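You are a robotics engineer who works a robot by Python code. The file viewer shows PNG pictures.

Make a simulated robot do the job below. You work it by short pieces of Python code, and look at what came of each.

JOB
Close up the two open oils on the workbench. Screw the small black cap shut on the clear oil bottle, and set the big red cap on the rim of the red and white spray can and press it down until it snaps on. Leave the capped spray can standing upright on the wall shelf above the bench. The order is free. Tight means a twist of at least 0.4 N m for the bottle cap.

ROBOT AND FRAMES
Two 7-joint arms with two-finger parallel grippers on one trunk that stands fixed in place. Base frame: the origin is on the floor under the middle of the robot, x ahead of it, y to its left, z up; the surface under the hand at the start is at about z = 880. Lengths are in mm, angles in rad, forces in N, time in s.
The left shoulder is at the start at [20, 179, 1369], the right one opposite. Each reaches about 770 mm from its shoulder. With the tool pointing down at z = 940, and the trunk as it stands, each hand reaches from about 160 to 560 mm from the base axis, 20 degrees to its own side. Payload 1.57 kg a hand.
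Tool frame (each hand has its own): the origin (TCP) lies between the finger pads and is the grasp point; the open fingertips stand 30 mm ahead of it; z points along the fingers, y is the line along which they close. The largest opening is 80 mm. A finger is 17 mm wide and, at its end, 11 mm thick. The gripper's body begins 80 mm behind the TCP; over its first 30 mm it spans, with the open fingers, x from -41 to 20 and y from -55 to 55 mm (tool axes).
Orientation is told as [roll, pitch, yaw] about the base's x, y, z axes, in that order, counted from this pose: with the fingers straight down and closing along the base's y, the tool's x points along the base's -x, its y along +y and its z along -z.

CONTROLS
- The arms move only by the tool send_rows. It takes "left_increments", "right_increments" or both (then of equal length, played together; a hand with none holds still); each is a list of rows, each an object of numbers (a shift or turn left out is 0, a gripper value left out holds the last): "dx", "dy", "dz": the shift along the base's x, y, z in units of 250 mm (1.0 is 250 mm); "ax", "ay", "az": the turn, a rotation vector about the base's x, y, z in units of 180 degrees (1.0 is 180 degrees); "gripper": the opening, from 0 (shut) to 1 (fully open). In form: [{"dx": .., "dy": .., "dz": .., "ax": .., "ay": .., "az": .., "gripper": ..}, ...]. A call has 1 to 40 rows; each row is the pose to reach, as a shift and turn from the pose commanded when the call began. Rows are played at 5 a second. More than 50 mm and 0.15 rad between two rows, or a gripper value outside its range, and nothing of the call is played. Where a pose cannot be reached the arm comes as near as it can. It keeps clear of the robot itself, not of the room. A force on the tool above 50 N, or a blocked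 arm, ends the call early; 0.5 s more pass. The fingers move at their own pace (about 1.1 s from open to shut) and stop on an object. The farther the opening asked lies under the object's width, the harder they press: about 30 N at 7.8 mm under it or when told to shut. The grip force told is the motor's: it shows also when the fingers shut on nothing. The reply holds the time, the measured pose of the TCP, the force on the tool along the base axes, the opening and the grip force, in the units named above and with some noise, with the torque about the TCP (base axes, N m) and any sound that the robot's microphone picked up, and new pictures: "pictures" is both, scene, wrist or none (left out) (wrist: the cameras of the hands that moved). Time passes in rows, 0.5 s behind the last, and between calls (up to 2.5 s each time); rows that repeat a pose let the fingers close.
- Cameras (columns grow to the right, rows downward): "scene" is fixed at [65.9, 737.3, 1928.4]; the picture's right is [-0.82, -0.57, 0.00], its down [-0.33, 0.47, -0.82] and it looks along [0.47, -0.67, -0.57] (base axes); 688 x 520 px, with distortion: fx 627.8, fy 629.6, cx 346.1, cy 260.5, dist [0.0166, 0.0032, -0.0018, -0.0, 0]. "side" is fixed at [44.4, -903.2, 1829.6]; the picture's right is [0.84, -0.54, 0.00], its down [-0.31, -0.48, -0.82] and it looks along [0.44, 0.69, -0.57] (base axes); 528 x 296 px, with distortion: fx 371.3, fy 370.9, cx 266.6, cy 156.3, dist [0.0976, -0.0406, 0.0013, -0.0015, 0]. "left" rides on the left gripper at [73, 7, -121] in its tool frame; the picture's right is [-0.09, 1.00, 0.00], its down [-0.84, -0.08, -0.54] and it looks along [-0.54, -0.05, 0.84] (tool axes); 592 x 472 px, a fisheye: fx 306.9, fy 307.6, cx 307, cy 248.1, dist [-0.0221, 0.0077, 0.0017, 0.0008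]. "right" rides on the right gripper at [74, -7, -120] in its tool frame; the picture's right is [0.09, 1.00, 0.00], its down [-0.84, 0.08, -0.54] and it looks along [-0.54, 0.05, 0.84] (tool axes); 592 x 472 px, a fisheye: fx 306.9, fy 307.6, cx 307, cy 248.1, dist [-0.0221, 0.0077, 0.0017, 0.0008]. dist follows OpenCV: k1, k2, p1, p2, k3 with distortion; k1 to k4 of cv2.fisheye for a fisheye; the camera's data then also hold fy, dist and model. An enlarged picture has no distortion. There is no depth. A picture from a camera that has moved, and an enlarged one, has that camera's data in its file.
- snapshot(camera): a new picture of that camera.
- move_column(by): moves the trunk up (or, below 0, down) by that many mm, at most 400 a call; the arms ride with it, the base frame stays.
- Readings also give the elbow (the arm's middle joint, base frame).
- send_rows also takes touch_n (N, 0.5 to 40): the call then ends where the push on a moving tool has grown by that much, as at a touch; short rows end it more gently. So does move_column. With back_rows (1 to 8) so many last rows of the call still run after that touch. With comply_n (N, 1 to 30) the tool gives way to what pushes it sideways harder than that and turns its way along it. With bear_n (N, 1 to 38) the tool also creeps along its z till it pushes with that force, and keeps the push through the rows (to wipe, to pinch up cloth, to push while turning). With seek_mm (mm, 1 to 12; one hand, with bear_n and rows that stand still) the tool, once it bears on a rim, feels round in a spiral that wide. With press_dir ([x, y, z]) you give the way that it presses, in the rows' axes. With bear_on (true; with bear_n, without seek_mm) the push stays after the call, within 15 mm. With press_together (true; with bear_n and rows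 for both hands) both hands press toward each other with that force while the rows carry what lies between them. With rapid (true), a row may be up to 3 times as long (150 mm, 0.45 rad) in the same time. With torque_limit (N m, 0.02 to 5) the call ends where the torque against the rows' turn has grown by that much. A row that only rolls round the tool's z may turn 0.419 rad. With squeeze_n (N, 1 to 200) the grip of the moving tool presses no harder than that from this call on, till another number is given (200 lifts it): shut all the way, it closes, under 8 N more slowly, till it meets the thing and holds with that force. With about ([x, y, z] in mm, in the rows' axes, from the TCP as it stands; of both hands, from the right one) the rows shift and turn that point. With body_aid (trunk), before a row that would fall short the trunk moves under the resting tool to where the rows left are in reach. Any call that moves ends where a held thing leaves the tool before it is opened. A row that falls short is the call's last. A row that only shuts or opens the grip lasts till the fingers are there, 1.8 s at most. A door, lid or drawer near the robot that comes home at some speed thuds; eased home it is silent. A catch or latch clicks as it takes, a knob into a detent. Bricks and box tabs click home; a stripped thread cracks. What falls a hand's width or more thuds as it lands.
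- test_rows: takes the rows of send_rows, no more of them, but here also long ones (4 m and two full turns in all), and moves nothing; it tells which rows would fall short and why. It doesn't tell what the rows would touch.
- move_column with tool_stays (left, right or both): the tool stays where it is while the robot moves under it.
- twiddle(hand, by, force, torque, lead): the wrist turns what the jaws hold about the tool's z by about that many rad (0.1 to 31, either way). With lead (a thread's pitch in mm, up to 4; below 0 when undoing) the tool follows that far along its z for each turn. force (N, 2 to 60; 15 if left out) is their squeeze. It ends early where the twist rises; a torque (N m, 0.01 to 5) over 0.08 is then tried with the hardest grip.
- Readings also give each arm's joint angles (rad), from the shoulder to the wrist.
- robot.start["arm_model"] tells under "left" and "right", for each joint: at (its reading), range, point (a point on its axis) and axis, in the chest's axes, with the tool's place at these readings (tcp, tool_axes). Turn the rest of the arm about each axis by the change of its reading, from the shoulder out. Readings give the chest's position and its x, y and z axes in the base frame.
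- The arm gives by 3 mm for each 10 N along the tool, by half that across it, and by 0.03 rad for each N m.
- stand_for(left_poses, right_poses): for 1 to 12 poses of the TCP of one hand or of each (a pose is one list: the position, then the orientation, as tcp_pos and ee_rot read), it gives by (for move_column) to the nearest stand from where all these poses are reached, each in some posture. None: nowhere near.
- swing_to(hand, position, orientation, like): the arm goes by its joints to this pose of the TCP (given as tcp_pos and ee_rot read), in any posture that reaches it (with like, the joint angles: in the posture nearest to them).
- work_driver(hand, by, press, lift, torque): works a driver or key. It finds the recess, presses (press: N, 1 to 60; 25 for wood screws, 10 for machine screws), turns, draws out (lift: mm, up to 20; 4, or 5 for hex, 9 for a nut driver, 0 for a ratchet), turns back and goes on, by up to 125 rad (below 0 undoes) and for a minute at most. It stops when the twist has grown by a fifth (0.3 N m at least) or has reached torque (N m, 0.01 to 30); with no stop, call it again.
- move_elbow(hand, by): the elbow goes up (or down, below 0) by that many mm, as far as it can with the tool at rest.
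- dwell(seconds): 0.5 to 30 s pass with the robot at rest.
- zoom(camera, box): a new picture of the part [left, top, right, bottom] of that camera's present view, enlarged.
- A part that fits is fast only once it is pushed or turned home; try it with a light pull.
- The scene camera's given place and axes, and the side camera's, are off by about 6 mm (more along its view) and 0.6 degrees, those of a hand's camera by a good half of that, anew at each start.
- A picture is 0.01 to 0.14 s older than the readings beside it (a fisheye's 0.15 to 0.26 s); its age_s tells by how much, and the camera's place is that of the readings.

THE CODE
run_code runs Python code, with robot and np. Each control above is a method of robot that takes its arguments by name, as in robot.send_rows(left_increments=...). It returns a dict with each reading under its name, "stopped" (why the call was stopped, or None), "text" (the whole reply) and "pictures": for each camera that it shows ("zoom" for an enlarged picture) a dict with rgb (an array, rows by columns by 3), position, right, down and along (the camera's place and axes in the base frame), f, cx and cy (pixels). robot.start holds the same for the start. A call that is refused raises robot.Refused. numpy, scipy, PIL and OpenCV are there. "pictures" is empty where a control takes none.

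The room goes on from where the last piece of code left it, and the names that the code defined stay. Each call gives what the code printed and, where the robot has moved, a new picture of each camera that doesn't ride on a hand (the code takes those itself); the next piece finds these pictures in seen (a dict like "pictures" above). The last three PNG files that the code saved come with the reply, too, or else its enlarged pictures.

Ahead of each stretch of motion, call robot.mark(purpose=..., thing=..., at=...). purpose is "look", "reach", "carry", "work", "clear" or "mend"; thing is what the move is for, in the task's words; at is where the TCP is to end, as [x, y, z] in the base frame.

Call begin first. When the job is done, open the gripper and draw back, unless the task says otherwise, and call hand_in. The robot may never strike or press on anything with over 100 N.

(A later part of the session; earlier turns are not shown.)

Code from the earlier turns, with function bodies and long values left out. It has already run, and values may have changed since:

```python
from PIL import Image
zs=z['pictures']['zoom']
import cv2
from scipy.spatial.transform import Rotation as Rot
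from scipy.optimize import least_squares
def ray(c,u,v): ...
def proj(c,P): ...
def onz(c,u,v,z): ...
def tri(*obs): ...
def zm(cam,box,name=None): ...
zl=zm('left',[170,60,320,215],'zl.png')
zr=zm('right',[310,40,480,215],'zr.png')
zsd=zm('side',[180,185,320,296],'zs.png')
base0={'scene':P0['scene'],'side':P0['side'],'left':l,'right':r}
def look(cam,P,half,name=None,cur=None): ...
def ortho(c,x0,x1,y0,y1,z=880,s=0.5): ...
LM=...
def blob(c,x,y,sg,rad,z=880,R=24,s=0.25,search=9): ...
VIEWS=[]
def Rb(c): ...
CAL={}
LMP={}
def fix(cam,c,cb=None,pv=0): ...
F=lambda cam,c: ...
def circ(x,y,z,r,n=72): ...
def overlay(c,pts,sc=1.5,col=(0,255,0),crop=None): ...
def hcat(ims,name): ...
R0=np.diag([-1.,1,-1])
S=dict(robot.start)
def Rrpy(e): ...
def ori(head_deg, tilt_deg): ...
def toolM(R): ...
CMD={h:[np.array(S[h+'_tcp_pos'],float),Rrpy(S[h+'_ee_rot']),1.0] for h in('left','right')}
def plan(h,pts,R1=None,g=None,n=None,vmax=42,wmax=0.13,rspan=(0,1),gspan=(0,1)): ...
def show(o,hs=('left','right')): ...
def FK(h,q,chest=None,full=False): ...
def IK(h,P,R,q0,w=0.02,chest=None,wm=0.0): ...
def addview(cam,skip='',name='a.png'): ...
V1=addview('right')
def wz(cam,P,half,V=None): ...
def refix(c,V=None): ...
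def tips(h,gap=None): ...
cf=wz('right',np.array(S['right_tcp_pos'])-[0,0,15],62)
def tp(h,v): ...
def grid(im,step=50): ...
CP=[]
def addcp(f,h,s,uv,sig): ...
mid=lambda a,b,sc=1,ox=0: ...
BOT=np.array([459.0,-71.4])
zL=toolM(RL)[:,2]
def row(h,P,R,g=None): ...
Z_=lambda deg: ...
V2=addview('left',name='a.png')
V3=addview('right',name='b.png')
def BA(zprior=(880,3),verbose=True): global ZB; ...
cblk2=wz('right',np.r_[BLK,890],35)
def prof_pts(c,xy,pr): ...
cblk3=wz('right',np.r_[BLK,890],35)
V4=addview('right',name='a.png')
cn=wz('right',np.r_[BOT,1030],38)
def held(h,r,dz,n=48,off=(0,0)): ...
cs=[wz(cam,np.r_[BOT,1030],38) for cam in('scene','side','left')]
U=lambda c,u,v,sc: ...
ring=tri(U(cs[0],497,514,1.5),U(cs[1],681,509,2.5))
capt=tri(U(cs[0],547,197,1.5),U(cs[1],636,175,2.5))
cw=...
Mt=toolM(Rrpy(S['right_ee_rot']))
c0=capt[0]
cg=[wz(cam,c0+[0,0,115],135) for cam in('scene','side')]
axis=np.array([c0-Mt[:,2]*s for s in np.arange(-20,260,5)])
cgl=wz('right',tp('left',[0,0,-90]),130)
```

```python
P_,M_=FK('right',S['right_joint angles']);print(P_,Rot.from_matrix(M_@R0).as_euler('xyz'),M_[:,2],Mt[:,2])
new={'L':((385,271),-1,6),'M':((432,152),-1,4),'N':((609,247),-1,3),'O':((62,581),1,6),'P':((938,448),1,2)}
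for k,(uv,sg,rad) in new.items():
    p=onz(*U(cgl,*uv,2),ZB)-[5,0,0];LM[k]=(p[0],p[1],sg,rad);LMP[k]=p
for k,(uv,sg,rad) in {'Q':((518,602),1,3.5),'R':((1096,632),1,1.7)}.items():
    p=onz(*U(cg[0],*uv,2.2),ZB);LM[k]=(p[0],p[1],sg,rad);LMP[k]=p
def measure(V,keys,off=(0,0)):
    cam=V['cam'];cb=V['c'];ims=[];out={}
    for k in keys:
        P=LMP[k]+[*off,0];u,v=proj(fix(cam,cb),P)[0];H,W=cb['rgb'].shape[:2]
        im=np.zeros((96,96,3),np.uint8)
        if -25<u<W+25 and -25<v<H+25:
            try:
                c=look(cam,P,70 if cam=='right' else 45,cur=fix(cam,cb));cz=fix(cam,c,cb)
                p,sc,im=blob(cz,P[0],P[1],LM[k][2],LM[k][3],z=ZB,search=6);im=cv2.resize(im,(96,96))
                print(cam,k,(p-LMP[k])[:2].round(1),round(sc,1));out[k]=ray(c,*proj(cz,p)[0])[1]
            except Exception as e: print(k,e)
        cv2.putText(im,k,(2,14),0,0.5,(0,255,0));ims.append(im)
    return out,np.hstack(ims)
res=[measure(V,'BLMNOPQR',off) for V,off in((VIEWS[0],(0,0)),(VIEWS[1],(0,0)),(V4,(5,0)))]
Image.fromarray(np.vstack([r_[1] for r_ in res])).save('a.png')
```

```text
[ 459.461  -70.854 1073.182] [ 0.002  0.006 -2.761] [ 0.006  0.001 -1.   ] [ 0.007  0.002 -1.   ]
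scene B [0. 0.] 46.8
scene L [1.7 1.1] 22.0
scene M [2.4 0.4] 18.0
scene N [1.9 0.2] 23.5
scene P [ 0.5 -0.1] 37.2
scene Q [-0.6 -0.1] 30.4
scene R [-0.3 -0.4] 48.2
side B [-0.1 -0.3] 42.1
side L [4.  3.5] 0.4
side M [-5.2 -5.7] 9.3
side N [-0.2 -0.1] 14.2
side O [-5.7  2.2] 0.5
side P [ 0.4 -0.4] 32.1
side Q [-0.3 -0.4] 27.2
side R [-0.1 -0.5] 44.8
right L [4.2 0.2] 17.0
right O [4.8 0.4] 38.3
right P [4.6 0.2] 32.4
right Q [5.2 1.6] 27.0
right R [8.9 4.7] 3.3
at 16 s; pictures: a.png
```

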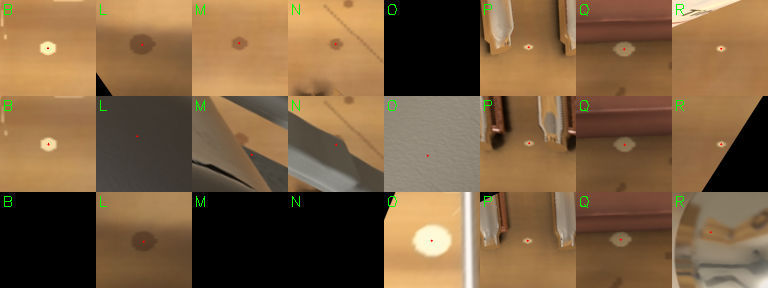

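```python
sc_=fix('scene',base0['scene'])
def world_from(cam,d):
    cb=base0[cam];R=Rb(cb);o=cb['position']+R@CAL[cam][:3];d=Rot.from_rotvec(R@CAL[cam][3:]).apply(d);return o+d*(ZB-o[2])/d[2]
for k in 'LMNPQR':
    LMP[k]=world_from('scene',res[0][0][k]);VIEWS[0]['obs'][k]=res[0][0][k]
for k in 'PQR': VIEWS[1]['obs'][k]=res[1][0][k]
for k in 'LPQ': V4['obs'][k]=res[2][0][k]
for k in 'BMN':
    P=LMP[k]+[4,0,0];p,sc,im=blob(cgl,P[0],P[1],LM[k][2],LM[k][3],z=ZB,search=6);print(k,p-LMP[k],sc)
    V4['obs'][k]=ray(cgl['raw'][1],*proj(cgl,p)[0])[1]
LM.pop('O');LMP.pop('O')
def handpose(V,h):
    cb=V['c'];R=Rb(cb);o=cb['position']+R@CAL[h][:3];dR=Rot.from_rotvec(R@CAL[h][3:]);T=np.array(S[h+'_tcp_pos'])
    def f(x):
        r=[];Q=Rot.from_rotvec(x[3:]);oo=T+x[:3]+Q.apply(o-T)
        for k,d in V['obs'].items():
            P=LMP[k]-oo;n=np.linalg.norm(P);r+=list((P/n-(Q*dR).apply(d))*n)
        return np.array(r)
    s=least_squares(f,np.zeros(6),x_scale='jac');sd=np.sqrt(np.diag(np.linalg.inv(s.jac.T@s.jac)))*0.25
    print('true-reading',s.x[:3].round(1),s.x[3:].round(4),'sd',sd.round(4),'res',np.abs(s.fun).max().round(2));return s.x
dx4=handpose(V4,'right')
```

```text
B [3.36  0.317 0.   ] 37.406907225281856
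M [ 2.609 -0.374 -0.   ] 14.39544112974508
N [ 2.861 -0.04  -0.   ] 17.2082522278872
true-reading [-4.4  0.7  1. ] [-0.     0.001 -0.007] sd [0.318 0.317 0.203 0.001 0.001 0.   ] res 0.13
at 16 s; pictures: none, as the robot has not moved
```

```python
for V,p,e in ((VIEWS[3],[361.3,-379.2,1420.1],[0,0.001,0]),(V1,[401.8,-318.0,1006.1],[0,0.002,0]),(V3,[398.4,-319.2,930.5],[0.003,-0.003,0.695]),(dict(c=cblk3['raw'][2]),[397.2,-320.5,914.6],[0.005,-0.003,0.695]),(V4,S['right_tcp_pos'],S['right_ee_rot'])):
    M=toolM(Rrpy(e));c=V['c'];print(M.T@(c['position']-p),M.T@c['along'],M.T@c['right'])
for c in (cf,cblk2,cblk3,cn):
    cam,c0_,cb=c['raw'];print(c0_['position']-cb['position'],Rb(cb).T@c0_['along'],c0_['f'],c0_['cx'],c0_['cy'])
print('corners in camera frame')
for c,sc,pts in((cf,2,[(272,520),(885,567)]),(cblk2,1.3,[(130,327),(699,371)]),(cblk3,1.3,[(216,236),(554,263)]),(cn,1.5,[(279,384),(669,416)])):
    cam,c0_,cb=c['raw'];ds=[Rb(cb).T@ray(*U(c0_,*p,sc))[1] for p in pts];m=np.mean([d/d[2] for d in ds],0);print(m, proj(cb,cb['position']+Rb(cb)@m*150))
```

```text
[  72.52    -6.2   -119.728] [-0.54  0.05  0.84] [ 0.092  0.996 -0.   ]
[  70.138   -7.7   -118.86 ] [-0.539  0.049  0.841] [0.091 0.996 0.   ]
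[  72.24    -5.512 -119.634] [-0.539  0.05   0.841] [0.093 0.996 0.001]
[  72.4     -7.498 -117.557] [-0.54   0.047  0.841] [0.092 0.996 0.003]
[  74.19    -6.004 -118.89 ] [-0.542  0.051  0.839] [ 0.093  0.996 -0.001]
[0. 0. 0.] [ 0. -0.  1.] 598.0 281.1 377.4
[0. 0. 0.] [-0.  0.  1.] 1403.7 295.8 515.9
[0. 0. 0.] [0. 0. 1.] 1296.5 275.0 421.2
[0. 0. 0.] [0. 0. 1.] 1312.0 295.8 498.3
corners in camera frame
[ 0.013 -0.177  1.   ] [[311.015 194.229]]
[ 0.016 -0.176  1.   ] [[311.933 194.458]]
[ 0.016 -0.177  1.   ] [[311.929 194.293]]
[ 0.015 -0.177  1.   ] [[311.65  194.352]]
at 16 s; pictures: none, as the robot has not moved
```

```python
MOUNT={'left':np.array([73.3,6.7,-120.5]),'right':np.array([73.6,-6.7,-120.3])}
def repos(h,p,e): return np.array(p,float)+toolM(Rrpy(e))@MOUNT[h]
for V,p,e in ((VIEWS[3],[361.3,-379.2,1420.1],[0,0.001,0]),(V1,[401.8,-318.0,1006.1],[0,0.002,0]),(V3,[398.4,-319.2,930.5],[0.003,-0.003,0.695]),(V4,S['right_tcp_pos'],S['right_ee_rot']),(VIEWS[2],[339.5,-7.3,1548.3],[-0.002,-0.003,0]),(V2,[412.3,-6.3,1007.2],[-0.005,-1.041,-0.953])):
    V['c']['position']=repos(V['cam'],p,e)
for cam,cb,d,p,M,s,g,sig in CP:
    if cam in MOUNT: cb['position']=p+M@MOUNT[cam]
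cblk3['raw'][2]['position']=cblk3['raw'][1]['position']=repos('right',[397.2,-320.5,914.6],[0.005,-0.003,0.695])
zl['position']=base0['left']['position'];zr['position']=base0['right']['position']
def snap(cam):
    if cam not in MOUNT: return base0[cam]
    c=robot.snapshot(camera=cam)['pictures'][cam];c['position']=repos(cam,S[cam+'_tcp_pos'],S[cam+'_ee_rot']);return c
def wz(cam,P,half,V=None):
    cb=snap(cam);c=look(cam,P,half,cur=fix(cam,cb));c['position']=cb['position']
    o=fix(cam,c,cb,V['pv'] if V else 0);o['raw']=(cam,c,cb);return o
PVS=[0.6,0.0015];BA()
cs=[wz(cam,np.r_[BOT,1030],38) if cam=='x' else refix(c) for cam,c in zip(('scene','side'),cs)]
cn['raw'][1]['position']=cn['raw'][2]['position']=V4['c']['position'];cn=refix(cn)
ring=tri(U(cs[0],497,514,1.5),U(cs[1],681,509,2.5));capt=tri(U(cs[0],547,197,1.5),U(cs[1],636,175,2.5))
print(ring,capt,ring[0]-capt[0],'cap in tool',Mt.T@(capt[0]-np.array(S['right_tcp_pos'])))
def fitcirc(c,pts,z,sc):
    Pp=np.array([onz(*U(c,*p,sc),z)[:2] for p in pts])
    s=least_squares(lambda x:np.linalg.norm(Pp-x[:2],axis=1)-x[2],np.r_[Pp.mean(0),15]);return s.x
for z in (1056.3,1057.3):
    x=fitcirc(cn,[(272,570),(665,570),(465,748),(330,694),(600,700)],z,1.5);print('cap',x,Mt.T@(np.r_[x[:2],z]-np.array(S['right_tcp_pos'])))
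for z in (1011,1012): print('ring',fitcirc(cn,[(317,330),(643,340),(480,178),(365,223),(595,222)],z,1.5))
```

```text
scene [2.6 6.  0.5] [ 0.05  0.52 -0.36] sd [1.4 1.  1.4] [0.03 0.06 0.05]
side [-3.3 -2.1  3.9] [ 0.02  0.47 -0.32] sd [1.7 1.3 1.2] [0.05 0.08 0.05]
left [ 0.9 -1.7 -7.8] [-0.15 -0.07  0.15] sd [0.3 0.4 0.7] [0.07 0.09 0.07]
right [-2.   2.4  1.2] [-0.2  -0.02  0.59] sd [0.3 0.4 0.6] [0.06 0.07 0.07]
zb 881.6 0.6 lm sd [0.4 0.5] cost 29.5 309 fd [ 1.023 -0.576]
{'A': [659.0, -199.3], 'B': [616.4, 52.5], 'C': [332.5, -72.9], 'D': [299.6, -55.3], 'E': [293.0, -85.1], 'F': [285.9, -169.9], 'G': [197.7, -369.8], 'H': [504.3, -495.1], 'I': [497.4, -465.5], 'L': [539.2, 220.2], 'M': [586.9, 197.8], 'N': [595.3, 124.7], 'P': [607.2, -53.2], 'Q': [664.4, -325.6], 'R': [504.8, -421.0]}
pv(world) [[-0.1, -0.3, -0.2, -0.4, 0.7, 1.5], [0.0, -0.0, 0.2, -0.1, -0.7, 1.0], [0.1, -0.2, -0.4, -0.0, 0.6, 1.4], [0.2, 0.8, -0.1, 0.1, -1.7, -0.2], [-0.3, 0.4, 0.2, 1.0, 0.5, 0.9], [-0.3, -0.2, 0.3, -0.5, 0.2, -4.5]]
(array([ 460. ,  -72.7, 1012.5]), [0.0, 0.0]) (array([ 457.5,  -71.9, 1057.2]), [0.1, 0.1]) [  2.5  -0.8 -44.7] cap in tool [-2.551  0.408 16.783]
cap [456.886 -72.422  15.578] [-3.321  0.662 17.678]
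cap [457.35  -72.164  15.466] [-2.787  0.597 16.682]
ring [460.134 -72.888  16.011]
ring [460.466 -72.691  15.924]
at 16 s; pictures: none, as the robot has not moved
```

```python
p0=CMD['right'][0].copy();Rc=CMD['right'][1]
rows=[row('right',p0+[2.8,-0.7,dz],Rc) for dz in(-3,-7,-11,-14,-17,-20,-22,-24,-26,-28,-30)]
robot.mark(purpose='carry',thing='small black cap',at=[462.4,-71.3,1050])
o=robot.send_rows(right_increments=rows,touch_n=4);show(o)
def views(P,half,cams=('scene','side','left','right'),name='a.png',pts=None):
    cs=[wz(cam,P,half) for cam in cams]
    ims=[overlay(c,pts or [],sc=520/c['rgb'].shape[0]) for c in cs]
    ims=[i[:,(i.shape[1]-520)//2:][:,:520] for i in ims]
    ims=[i[::-1,::-1] if cam=='left' else i for i,cam in zip(ims,cams)]
    hcat(ims,name);return cs
BOT=np.array([460.2,-72.7])
cs=views(np.r_[BOT,1022],32)
```

```text
time: 18.6
left_tcp_pos: [455.0, -64.3, 964.9]
left_ee_rot: [0.002, -1.044, -0.959]
left_wrist_force: [-0.3, 0.3, -0.1]
left_ft_torque: [0.09, -0.12, 0.02]
left_finger_gap: 55.3
left_grasp_force: 30.0
left_joint angles: [0.958, 0.475, -1.758, 1.459, -0.265, -0.195, 1.393]
left_elbow: [237.8, 287.9, 1208.6]
right_tcp_pos: [462.6, -71.2, 1050.8]
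right_ee_rot: [0.001, 0.002, -2.76]
right_wrist_force: [0.8, -0.3, 0.5]
right_ft_torque: [-0.01, 0.1, 0.01]
right_finger_gap: 30.2
right_grasp_force: 30.1
right_joint angles: [1.314, 0.431, -1.545, 1.389, 1.353, -1.449, -2.555]
right_elbow: [288.5, -275.4, 1302.4]
right joints allow a turn about the tool's z of: [5.934, -0.349]
trunk travel left (down, up): [-422.0, 148.0]
chest position: [-0.3, 0.8, 1368.5]
chest axes: [[1.0, 0.0, 0.0], [0.0, 1.0, 0.0], [0.0, 0.0, 1.0]]
stopped in row 9 (right hand): the force on the tool changed by as much as was asked; the commanded pose now lies on the row's line, as far along as the tool got
at 19 s; pictures: scene, side
```

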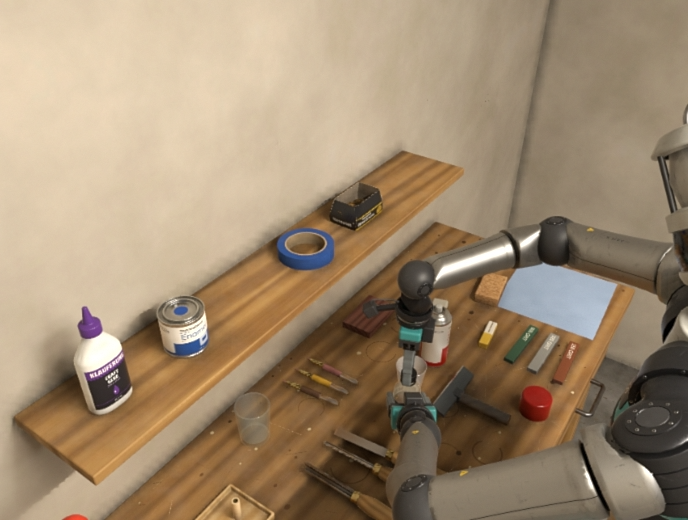

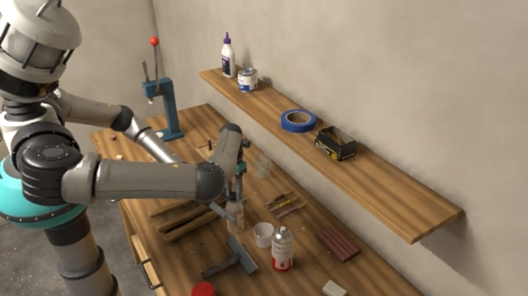

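View /workdir/runs/start0/a.png

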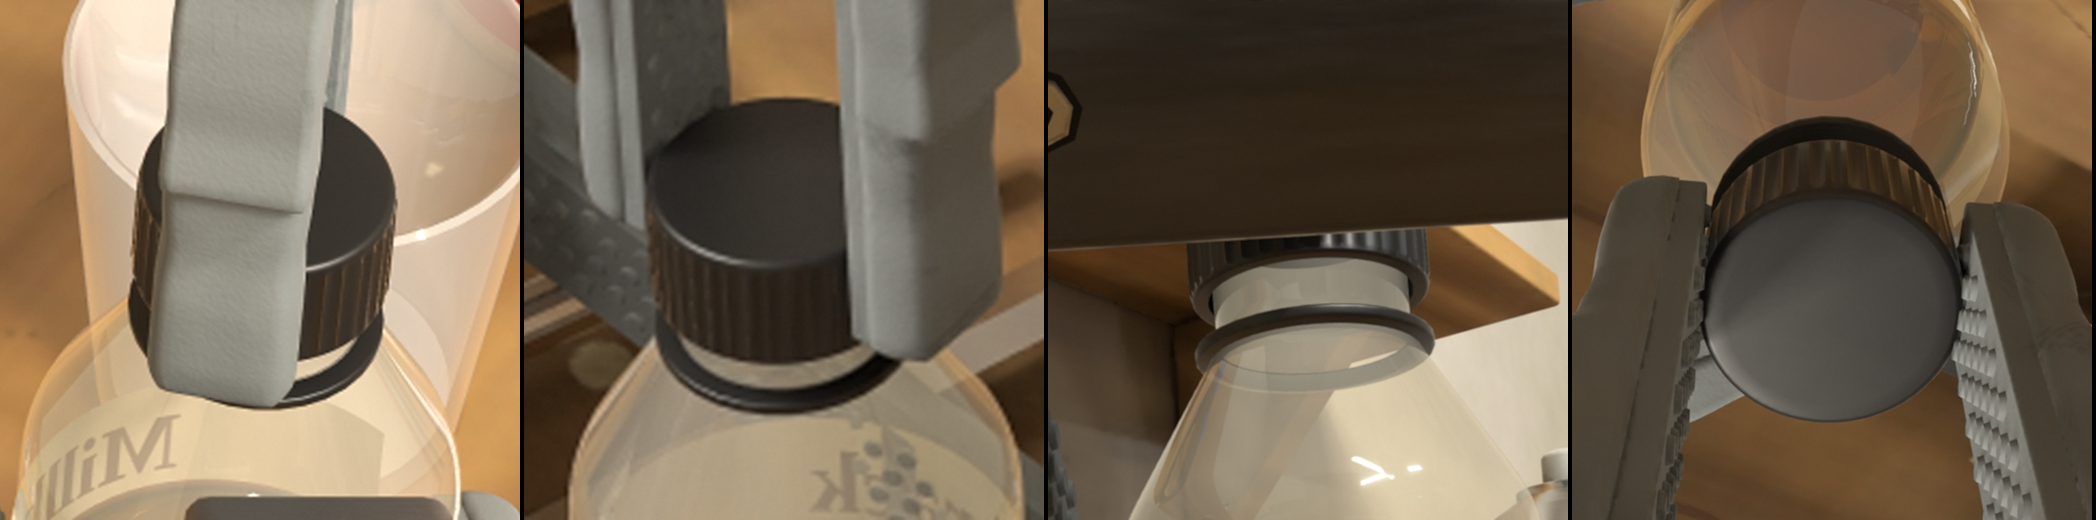

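```python
CMD['right'][0]=np.r_[p0[:2]+[2.8,-0.7],1050.0]
ab=toolM(Rrpy(S['right_ee_rot']))@np.array([-2.7,0.5,0])
rows=[dict(az=float(-0.14*(i+1)/np.pi)) for i in range(38)]
robot.mark(purpose='work',thing='small black cap',at=[460.2,-72.7,1047])
o=robot.send_rows(right_increments=rows,about=[float(v) for v in ab],bear_n=5,torque_limit=0.55);show(o)
cs=views(np.r_[BOT,1022],32,name='t1.png')
```

```text
time: 25.9
left_tcp_pos: [455.1, -64.0, 965.0]
left_ee_rot: [0.01, -1.047, -0.974]
left_wrist_force: [-1.9, -0.2, 0.0]
left_ft_torque: [0.07, -0.12, 0.42]
left_finger_gap: 55.3
left_grasp_force: 30.1
left_joint angles: [0.955, 0.476, -1.751, 1.457, -0.274, -0.19, 1.388]
left_elbow: [237.8, 289.8, 1208.5]
right_tcp_pos: [458.6, -70.9, 1048.1]
right_ee_rot: [0.009, -0.005, -1.067]
right_wrist_force: [1.6, 1.4, 0.5]
right_ft_torque: [0.03, -0.03, -0.41]
right_finger_gap: 30.2
right_grasp_force: 30.3
right_joint angles: [0.949, 0.328, -0.967, 1.41, 0.911, -1.782, 1.89]
right_elbow: [258.3, -248.7, 1217.6]
right joints allow a turn about the tool's z of: [1.396, -5.061]
trunk travel left (down, up): [-422.0, 148.0]
chest position: [-0.3, 0.9, 1368.5]
chest axes: [[1.0, 0.0, 0.0], [0.0, 1.0, -0.0001], [0.0, 0.0001, 1.0]]
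stopped in row 34 (right hand): the torque grew by the amount asked; the commanded pose is now the measured one
at 26 s; pictures: scene, side
```

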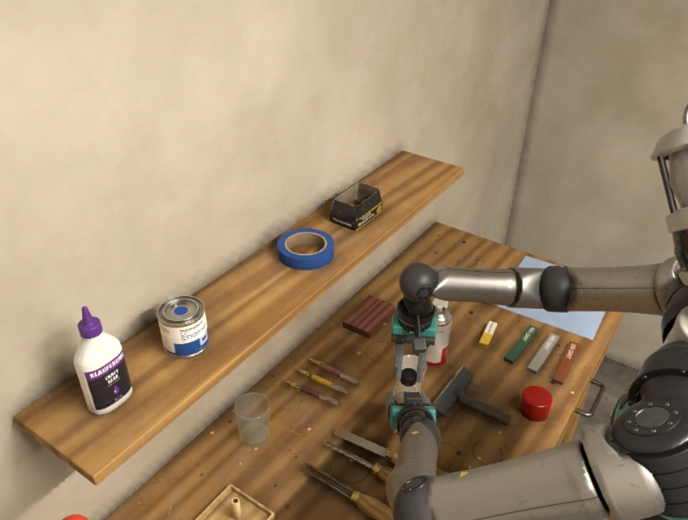

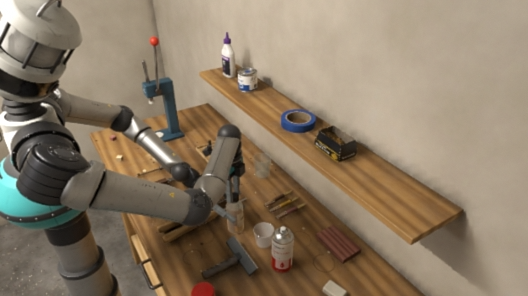

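View /workdir/runs/start0/t1.png

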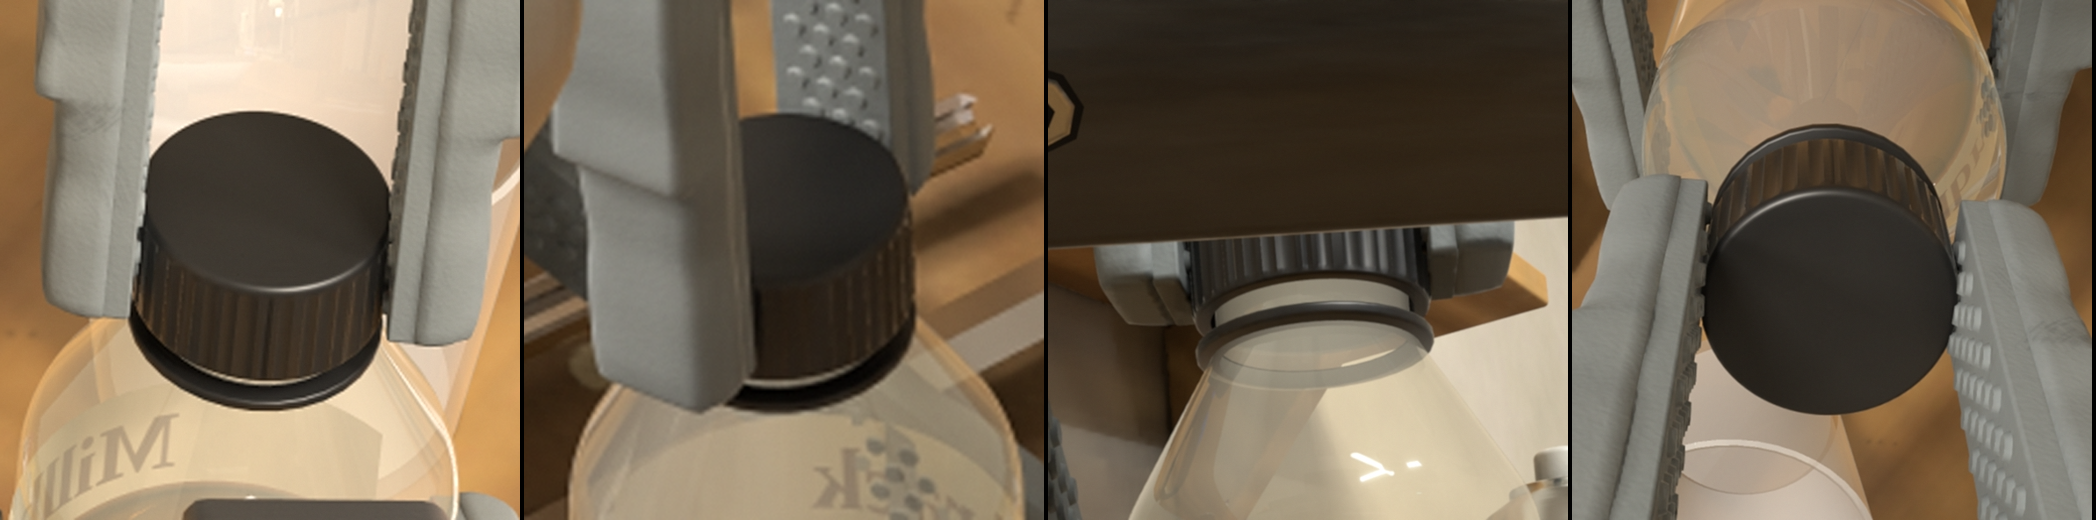

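```python
ab=toolM(Rrpy(S['right_ee_rot']))@np.array([-2.0,0.5,0])
rows=[dict(az=float(-a_/np.pi)) for a_ in(0.025,0.05,0.075,0.10)]
robot.mark(purpose='work',thing='small black cap',at=[458.6,-70.9,1048])
o=robot.send_rows(right_increments=rows,about=[float(v) for v in ab]);show(o)
cs=views(np.r_[BOT,1022],32,name='t2.png')
```

```text
time: 26.9
left_tcp_pos: [454.0, -64.8, 965.0]
left_ee_rot: [0.0, -1.045, -1.0]
left_wrist_force: [2.4, 0.6, 0.4]
left_ft_torque: [-0.12, 0.09, -0.71]
left_finger_gap: 55.3
left_grasp_force: 30.2
left_joint angles: [0.965, 0.476, -1.759, 1.436, -0.274, -0.134, 1.386]
left_elbow: [238.4, 287.3, 1212.4]
right_tcp_pos: [458.5, -70.9, 1048.7]
right_ee_rot: [0.002, -0.006, -1.126]
right_wrist_force: [-1.6, -1.9, 2.9]
right_ft_torque: [-0.05, 0.08, 0.7]
right_finger_gap: 30.2
right_grasp_force: 29.8
right_joint angles: [0.944, 0.321, -0.956, 1.407, 0.901, -1.794, 1.944]
right_elbow: [259.7, -246.9, 1217.4]
right joints allow a turn about the tool's z of: [1.222, -5.061]
trunk travel left (down, up): [-422.0, 148.0]
chest position: [-0.4, 0.7, 1368.6]
chest axes: [[1.0, 0.0, 0.0001], [0.0, 1.0, 0.0001], [-0.0001, -0.0001, 1.0]]
at 27 s; pictures: scene, side
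```

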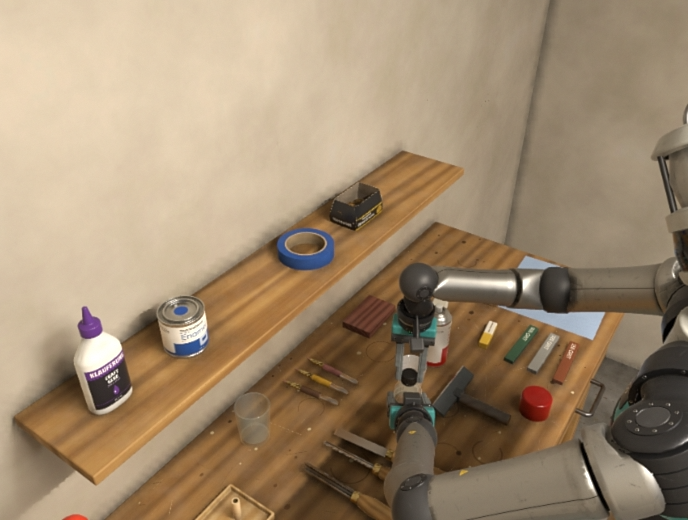

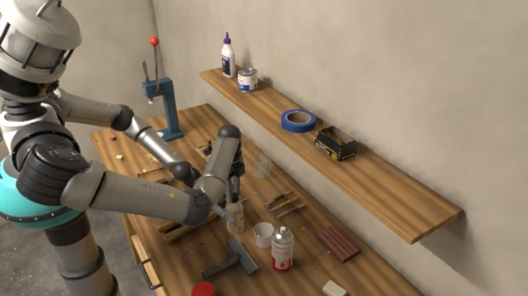

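```python
CMD['right']=[np.array([458.7,-71.0,1048.1]),Rrpy([0.009,-0.005,-1.167]),0]
a,b,c_,d=F('scene',zs),F('left',zl),F('right',zr),F('side',zsd)
print('red top',tri((a,529,353),(b,152,135),(c_,180,158)))
RED=np.array([249.7,-268.3])
RR=ori(-15,90)
rowsR,endR=plan('right',[[457,-72,1105],[340,-190,1110],[*RED,1040],[*RED,975]],RR,g=1.0,n=15,rspan=(0.1,0.9))
rowsL,endL=plan('left',[CMD['left'][0]-zL*85,[385,30,1045]],ori(-64,30),g=1.0,n=10,rspan=(0.5,1))
rowsR=[dict(gripper=0.6)]+rowsR
rowsL=[{}]+[dict(gripper=1.0)]*5+rowsL
rowsL[0]=dict(dx=0.0)
t=robot.test_rows(left_increments=rowsL,right_increments=rowsR)['text'];print(t)
if t.startswith('every'):
    robot.mark(purpose='clear',thing='clear oil bottle',at=[458.5,-70.9,1048.5])
    o=robot.send_rows(right_increments=rowsR[:1])
    print(o['right_finger_gap'],o['stopped'])
    robot.mark(purpose='reach',thing='big red cap',at=[*RED,975])
    o=robot.send_rows(left_increments=rowsL[1:],right_increments=rowsR[1:]);show(o);CMD['left']=endL;CMD['right']=endR
    cr=wz('right',np.r_[RED,910],55)
    Image.fromarray(overlay(cr,[circ(*RED,ZB+41,32.5),circ(*RED,ZB,32.5)],sc=1.3)).save('r1.png')
```

```text
red top (array([ 250. , -268.4,  923.5]), [2.3, 1.2, 1.4])
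every row is in reach
48.6 None
time: 31.0
left_tcp_pos: [383.8, 27.7, 1045.5]
left_ee_rot: [-0.002, -1.044, -1.129]
left_wrist_force: [-0.9, 0.8, 0.3]
left_ft_torque: [0.0, 0.0, 0.02]
left_finger_gap: 79.8
left_grasp_force: 0.1
left_joint angles: [1.23, 0.923, -1.962, 1.953, -0.18, -0.063, 1.295]
left_elbow: [201.1, 394.6, 1293.9]
right_tcp_pos: [249.1, -268.1, 974.4]
right_ee_rot: [-0.001, 0.0, -0.254]
right_wrist_force: [0.0, 0.4, 0.3]
right_ft_torque: [-0.02, 0.0, -0.02]
right_finger_gap: 79.8
right_grasp_force: 0.1
right_joint angles: [0.609, 1.314, -1.25, 2.194, 1.005, -1.223, 1.196]
right_elbow: [82.5, -452.7, 1291.5]
left joints allow a turn about the tool's z of: [5.585, -3.491]
right joints allow a turn about the tool's z of: [1.745, -4.189]
trunk travel left (down, up): [-422.0, 148.0]
chest position: [-0.2, 0.9, 1367.7]
chest axes: [[1.0, 0.0, -0.0001], [0.0, 1.0, -0.0001], [0.0001, 0.0001, 1.0]]
at 31 s; pictures: scene, side, r1.png
```

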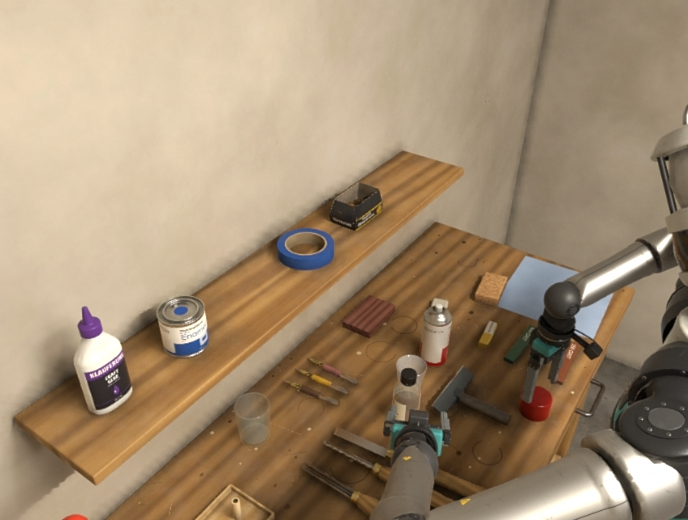

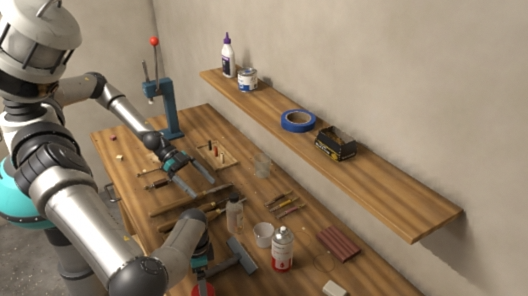

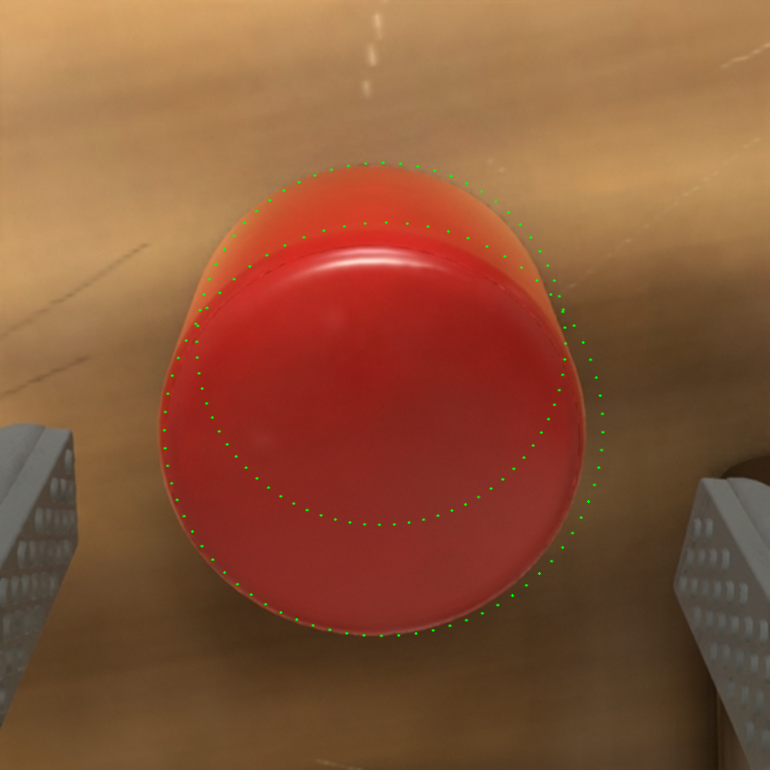

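```python
for z in(921,923,925): print(z,fitcirc(cr,[(160,435),(585,425),(372,637),(218,572),(525,573)],z,1.3))
print(fitcirc(cr,[(372,164),(243,220),(505,217),(205,272),(540,268)],ZB,1.3))
CAN=np.array([504.9,-284.7])
cc=[wz(cam,np.r_[CAN,1018],48) for cam in('scene','side','left')]
pts=[circ(*CAN,1003,31.8,48),circ(*CAN,1027,16.3,32),circ(*CAN,1040,7.5,16)]
for c,s_,n_ in zip(cc,(1.5,2.5,1.5),('c1','c2','c3')):
    Image.fromarray(overlay(c,pts,sc=s_)).save(n_+'.png')
```

```text
921 [ 251.078 -270.141   31.856]
923 [ 250.244 -270.006   31.489]
925 [ 249.41  -269.871   31.123]
[ 249.723 -269.516   32.424]
at 31 s; pictures: c1.png, c2.png, c3.png
```

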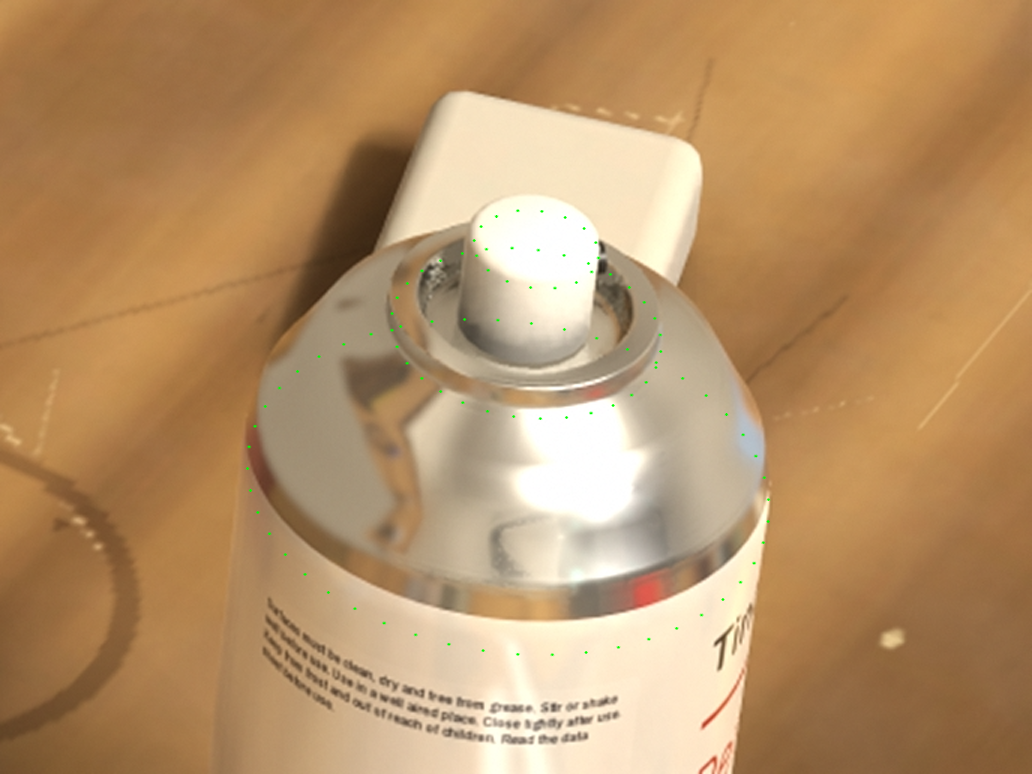

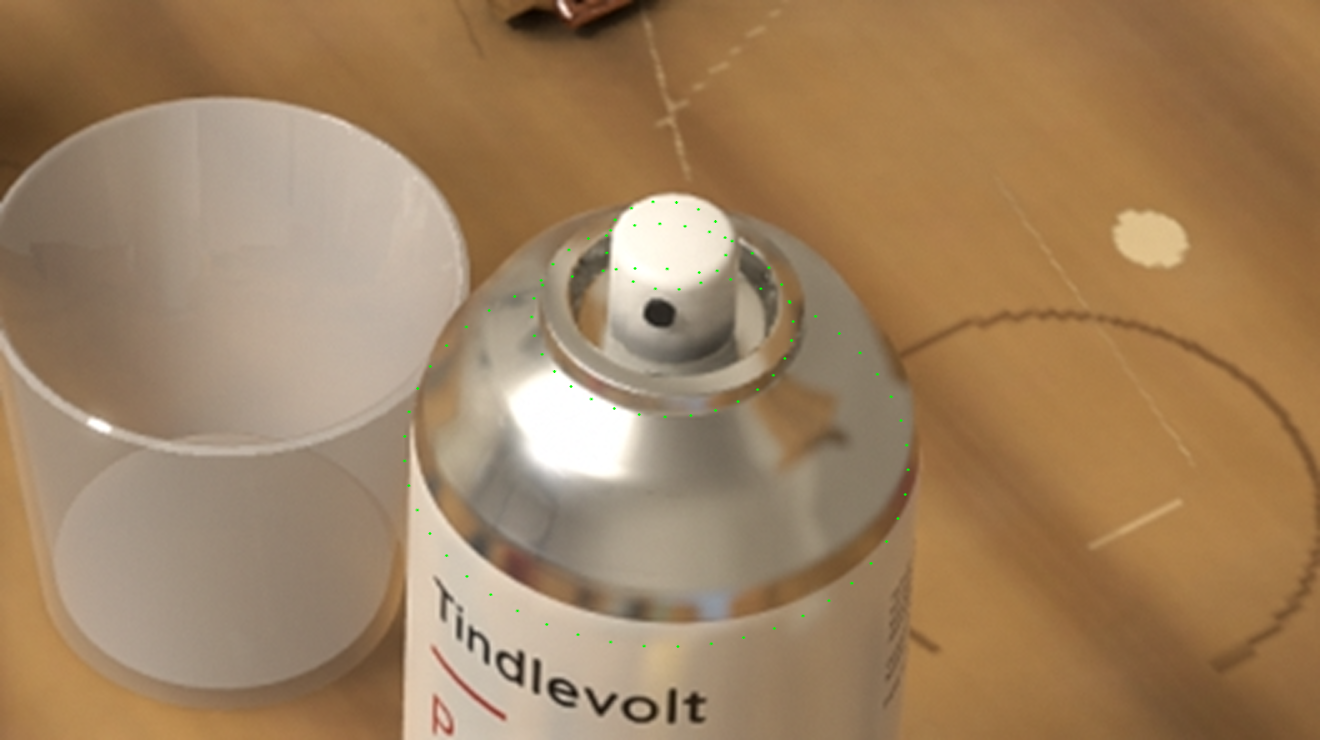

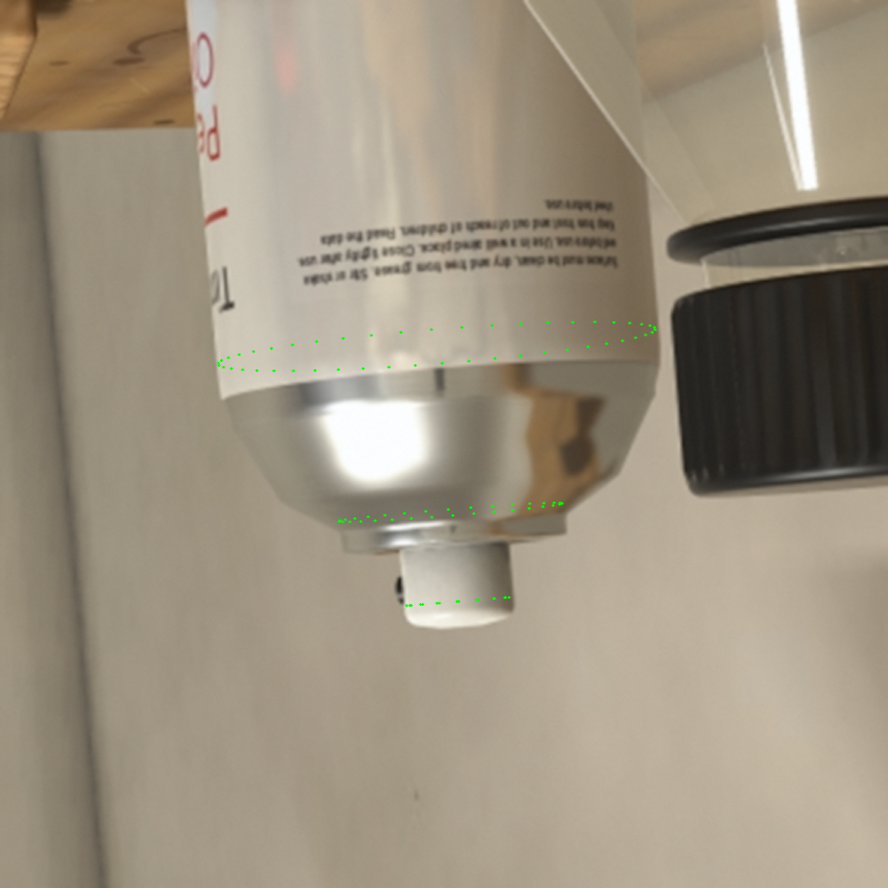

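```python
RED=np.array([249.8,-269.8]);CAN=np.array([505.3,-285.4])
rowsR,endR=plan('right',[[250.1,-269.8,960],[250.1,-269.8,927.5]],n=4)
rowsR+=[dict(rowsR[-1],gripper=0.0)]
robot.mark(purpose='reach',thing='big red cap',at=[*RED,928])
o=robot.send_rows(right_increments=rowsR);S.update(o);CMD['right']=endR
print(o['right_tcp_pos'],o['right_ee_rot'],o['right_finger_gap'],o['right_grasp_force'],o['right_wrist_force'],o['stopped'])
dzr=o['right_tcp_pos'][2]-ZB
if 58<o['right_finger_gap']<68 and o['right_grasp_force']>20:
    rowsR,endR=plan('right',[[255,-270,1020],[400,-280,1135],[*CAN,1135],[*CAN,1075]],vmax=38)
    robot.mark(purpose='carry',thing='big red cap',at=[*CAN,1055])
    Pp=np.array([CMD['right'][0]+250*np.array([r_['dx'],r_['dy'],r_['dz']]) for r_ in rowsR]);print(Pp.round())
    ok=all(p[2]-dzr>1054 for p in Pp if 12<np.linalg.norm(p[:2]-CAN)<80)
    if ok:
        o=robot.send_rows(right_increments=rowsR);show(o);CMD['right']=endR
        cc=[wz(cam,np.r_[CAN,1030],52) for cam in('scene','side','left','right')]
        pts=[circ(*CAN,1008,31.8,48),held('right',32.4,dzr)]
        ims=[overlay(c,pts,sc=s_) for c,s_ in zip(cc,(1.5,2.5,1.3,1.3))]
        hcat([ims[0],ims[1][:,260:1060]],'d1.png');hcat(ims[2:],'d2.png')
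```

```text
[249.5, -271.2, 925.7] [-0.004, 0.0, -0.247] 64.2 29.1 [-0.2, 0.2, 0.1] None
[[ 250. -270.  934.]
 [ 253. -270.  952.]
 [ 259. -270.  981.]
 [ 274. -271. 1015.]
 [ 295. -273. 1046.]
 [ 321. -275. 1072.]
 [ 351. -277. 1095.]
 [ 382. -279. 1114.]
 [ 416. -281. 1129.]
 [ 453. -283. 1135.]
 [ 488. -284. 1124.]
 [ 503. -285. 1099.]
 [ 505. -285. 1081.]
 [ 505. -285. 1075.]]
time: 36.3
left_tcp_pos: [383.9, 27.5, 1045.6]
left_ee_rot: [-0.002, -1.044, -1.129]
left_wrist_force: [1.5, -0.2, 0.5]
left_ft_torque: [0.01, -0.01, -0.01]
left_finger_gap: 79.8
left_grasp_force: 0.1
left_joint angles: [1.229, 0.923, -1.96, 1.951, -0.182, -0.061, 1.295]
left_elbow: [203.7, 392.6, 1291.2]
right_tcp_pos: [505.4, -283.9, 1075.2]
right_ee_rot: [-0.004, 0.0, -0.247]
right_wrist_force: [-0.5, 0.0, -0.1]
right_ft_torque: [-0.01, 0.04, 0.02]
right_finger_gap: 64.2
right_grasp_force: 29.7
right_joint angles: [1.154, 0.702, -1.089, 1.126, 1.197, -1.614, 0.585]
right_elbow: [240.9, -346.5, 1284.4]
right joints allow a turn about the tool's z of: [2.443, -3.491]
trunk travel left (down, up): [-422.0, 148.0]
chest position: [-0.3, 0.8, 1368.1]
chest axes: [[1.0, 0.0, 0.0], [0.0, 1.0, 0.0], [0.0, 0.0, 1.0]]
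at 36 s; pictures: scene, side, d1.png, d2.png
```

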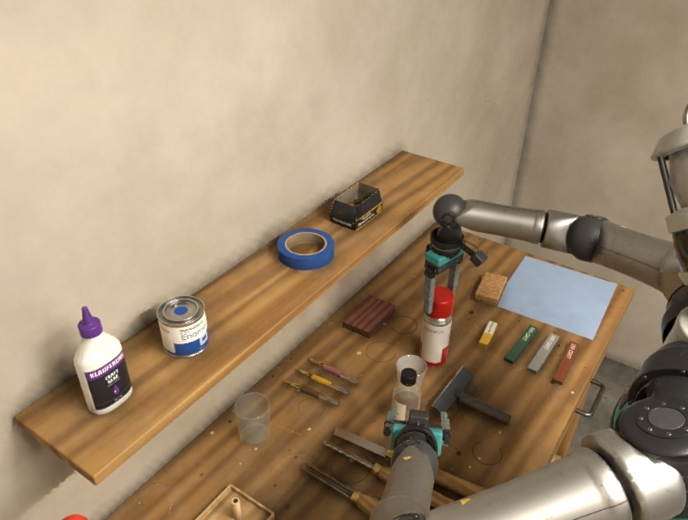

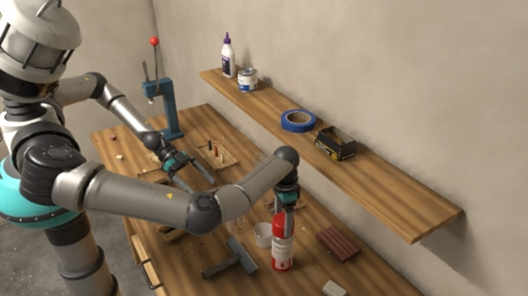

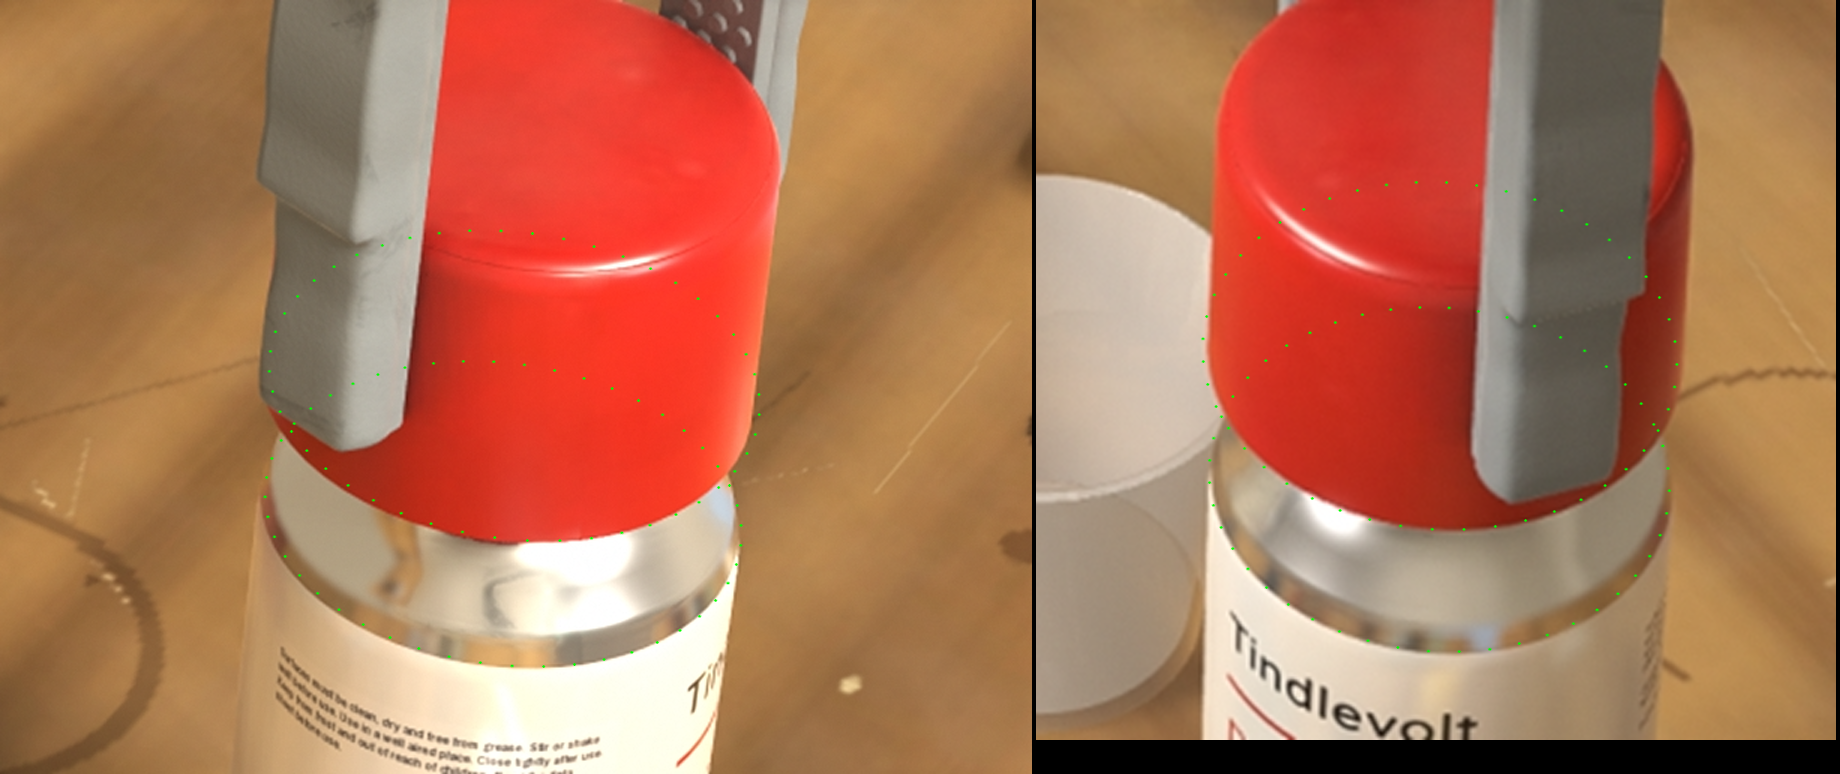

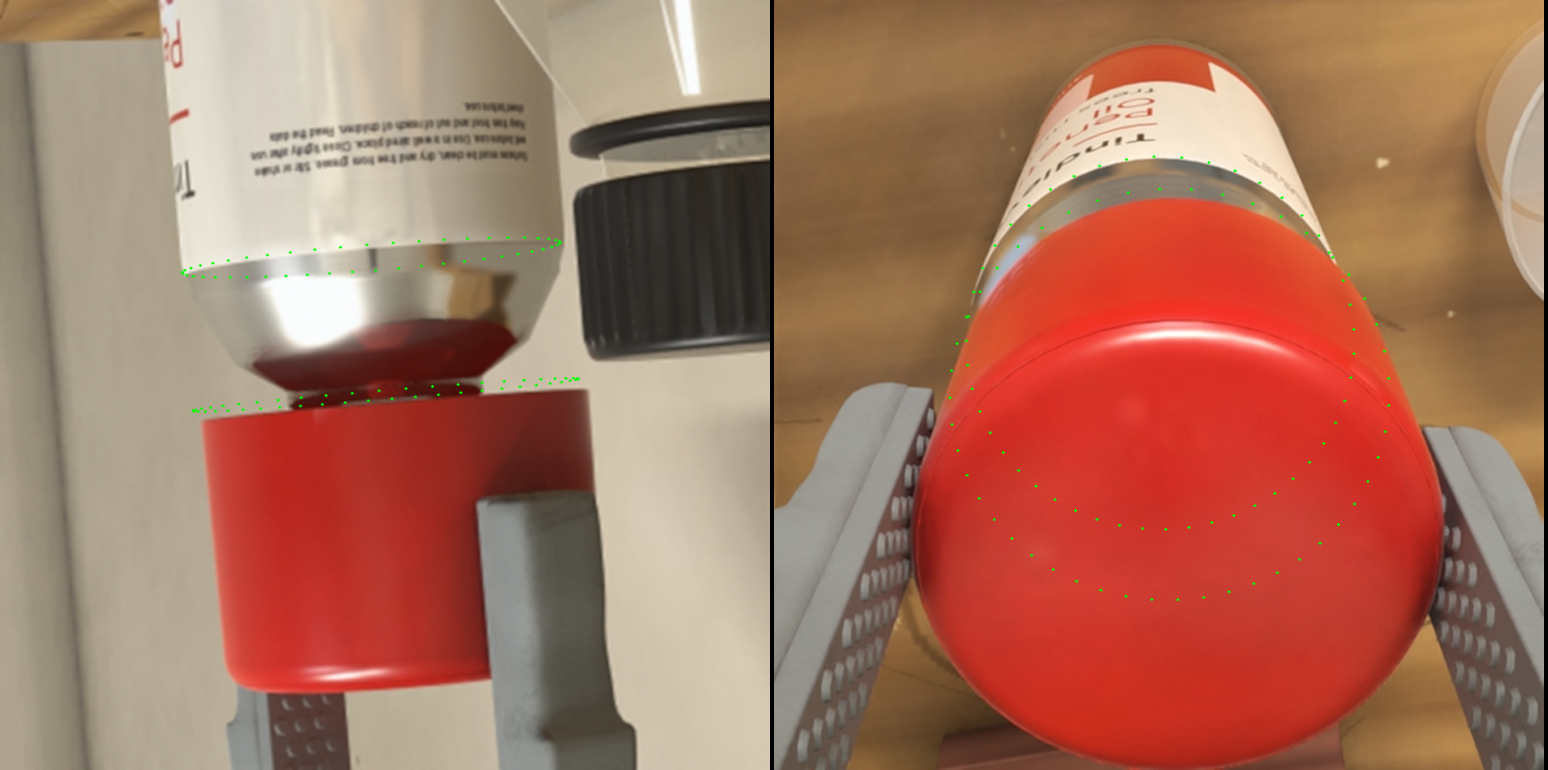

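```python
p0=CMD['right'][0].copy();Rc=CMD['right'][1]
rows=[row('right',p0+[-1.0,-1.2,dz],Rc) for dz in(-4,-9,-13,-16,-18,-20,-22,-24,-26,-28,-30)]
o=robot.send_rows(right_increments=rows,touch_n=4);show(o)
cc=[wz(cam,np.r_[CAN,1022],52) for cam in('scene','side','left','right')]
pts=[circ(*CAN,1003,31.8,48),circ(*CAN,o['right_tcp_pos'][2]-dzr,32.4,48)]
ims=[overlay(c,pts,sc=s_) for c,s_ in zip(cc,(1.5,2.5,1.3,1.3))]
hcat([ims[0],ims[1][:,260:1060]],'d1.png');hcat(ims[2:],'d2.png')
```

```text
time: 38.4
left_tcp_pos: [383.7, 27.5, 1045.4]
left_ee_rot: [-0.003, -1.044, -1.129]
left_wrist_force: [-0.1, -0.6, 0.7]
left_ft_torque: [0.0, -0.03, -0.02]
left_finger_gap: 79.8
left_grasp_force: 0.1
left_joint angles: [1.227, 0.923, -1.96, 1.951, -0.182, -0.061, 1.295]
left_elbow: [203.7, 392.6, 1291.2]
right_tcp_pos: [504.1, -285.0, 1056.7]
right_ee_rot: [-0.002, 0.0, -0.247]
right_wrist_force: [0.3, 0.4, 1.1]
right_ft_torque: [-0.02, 0.02, -0.01]
right_finger_gap: 64.2
right_grasp_force: 29.7
right_joint angles: [1.122, 0.698, -1.089, 1.11, 1.187, -1.576, 0.574]
right_elbow: [239.4, -347.5, 1276.7]
right joints allow a turn about the tool's z of: [2.443, -3.491]
trunk travel left (down, up): [-422.0, 148.0]
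chest position: [-0.4, 0.9, 1368.1]
chest axes: [[1.0, 0.0, 0.0], [0.0, 1.0, 0.0], [0.0, 0.0, 1.0]]
stopped in row 8 (right hand): the force on the tool changed by as much as was asked; the commanded pose now lies on the row's line, as far along as the tool got
at 38 s; pictures: scene, side, d1.png, d2.png
```

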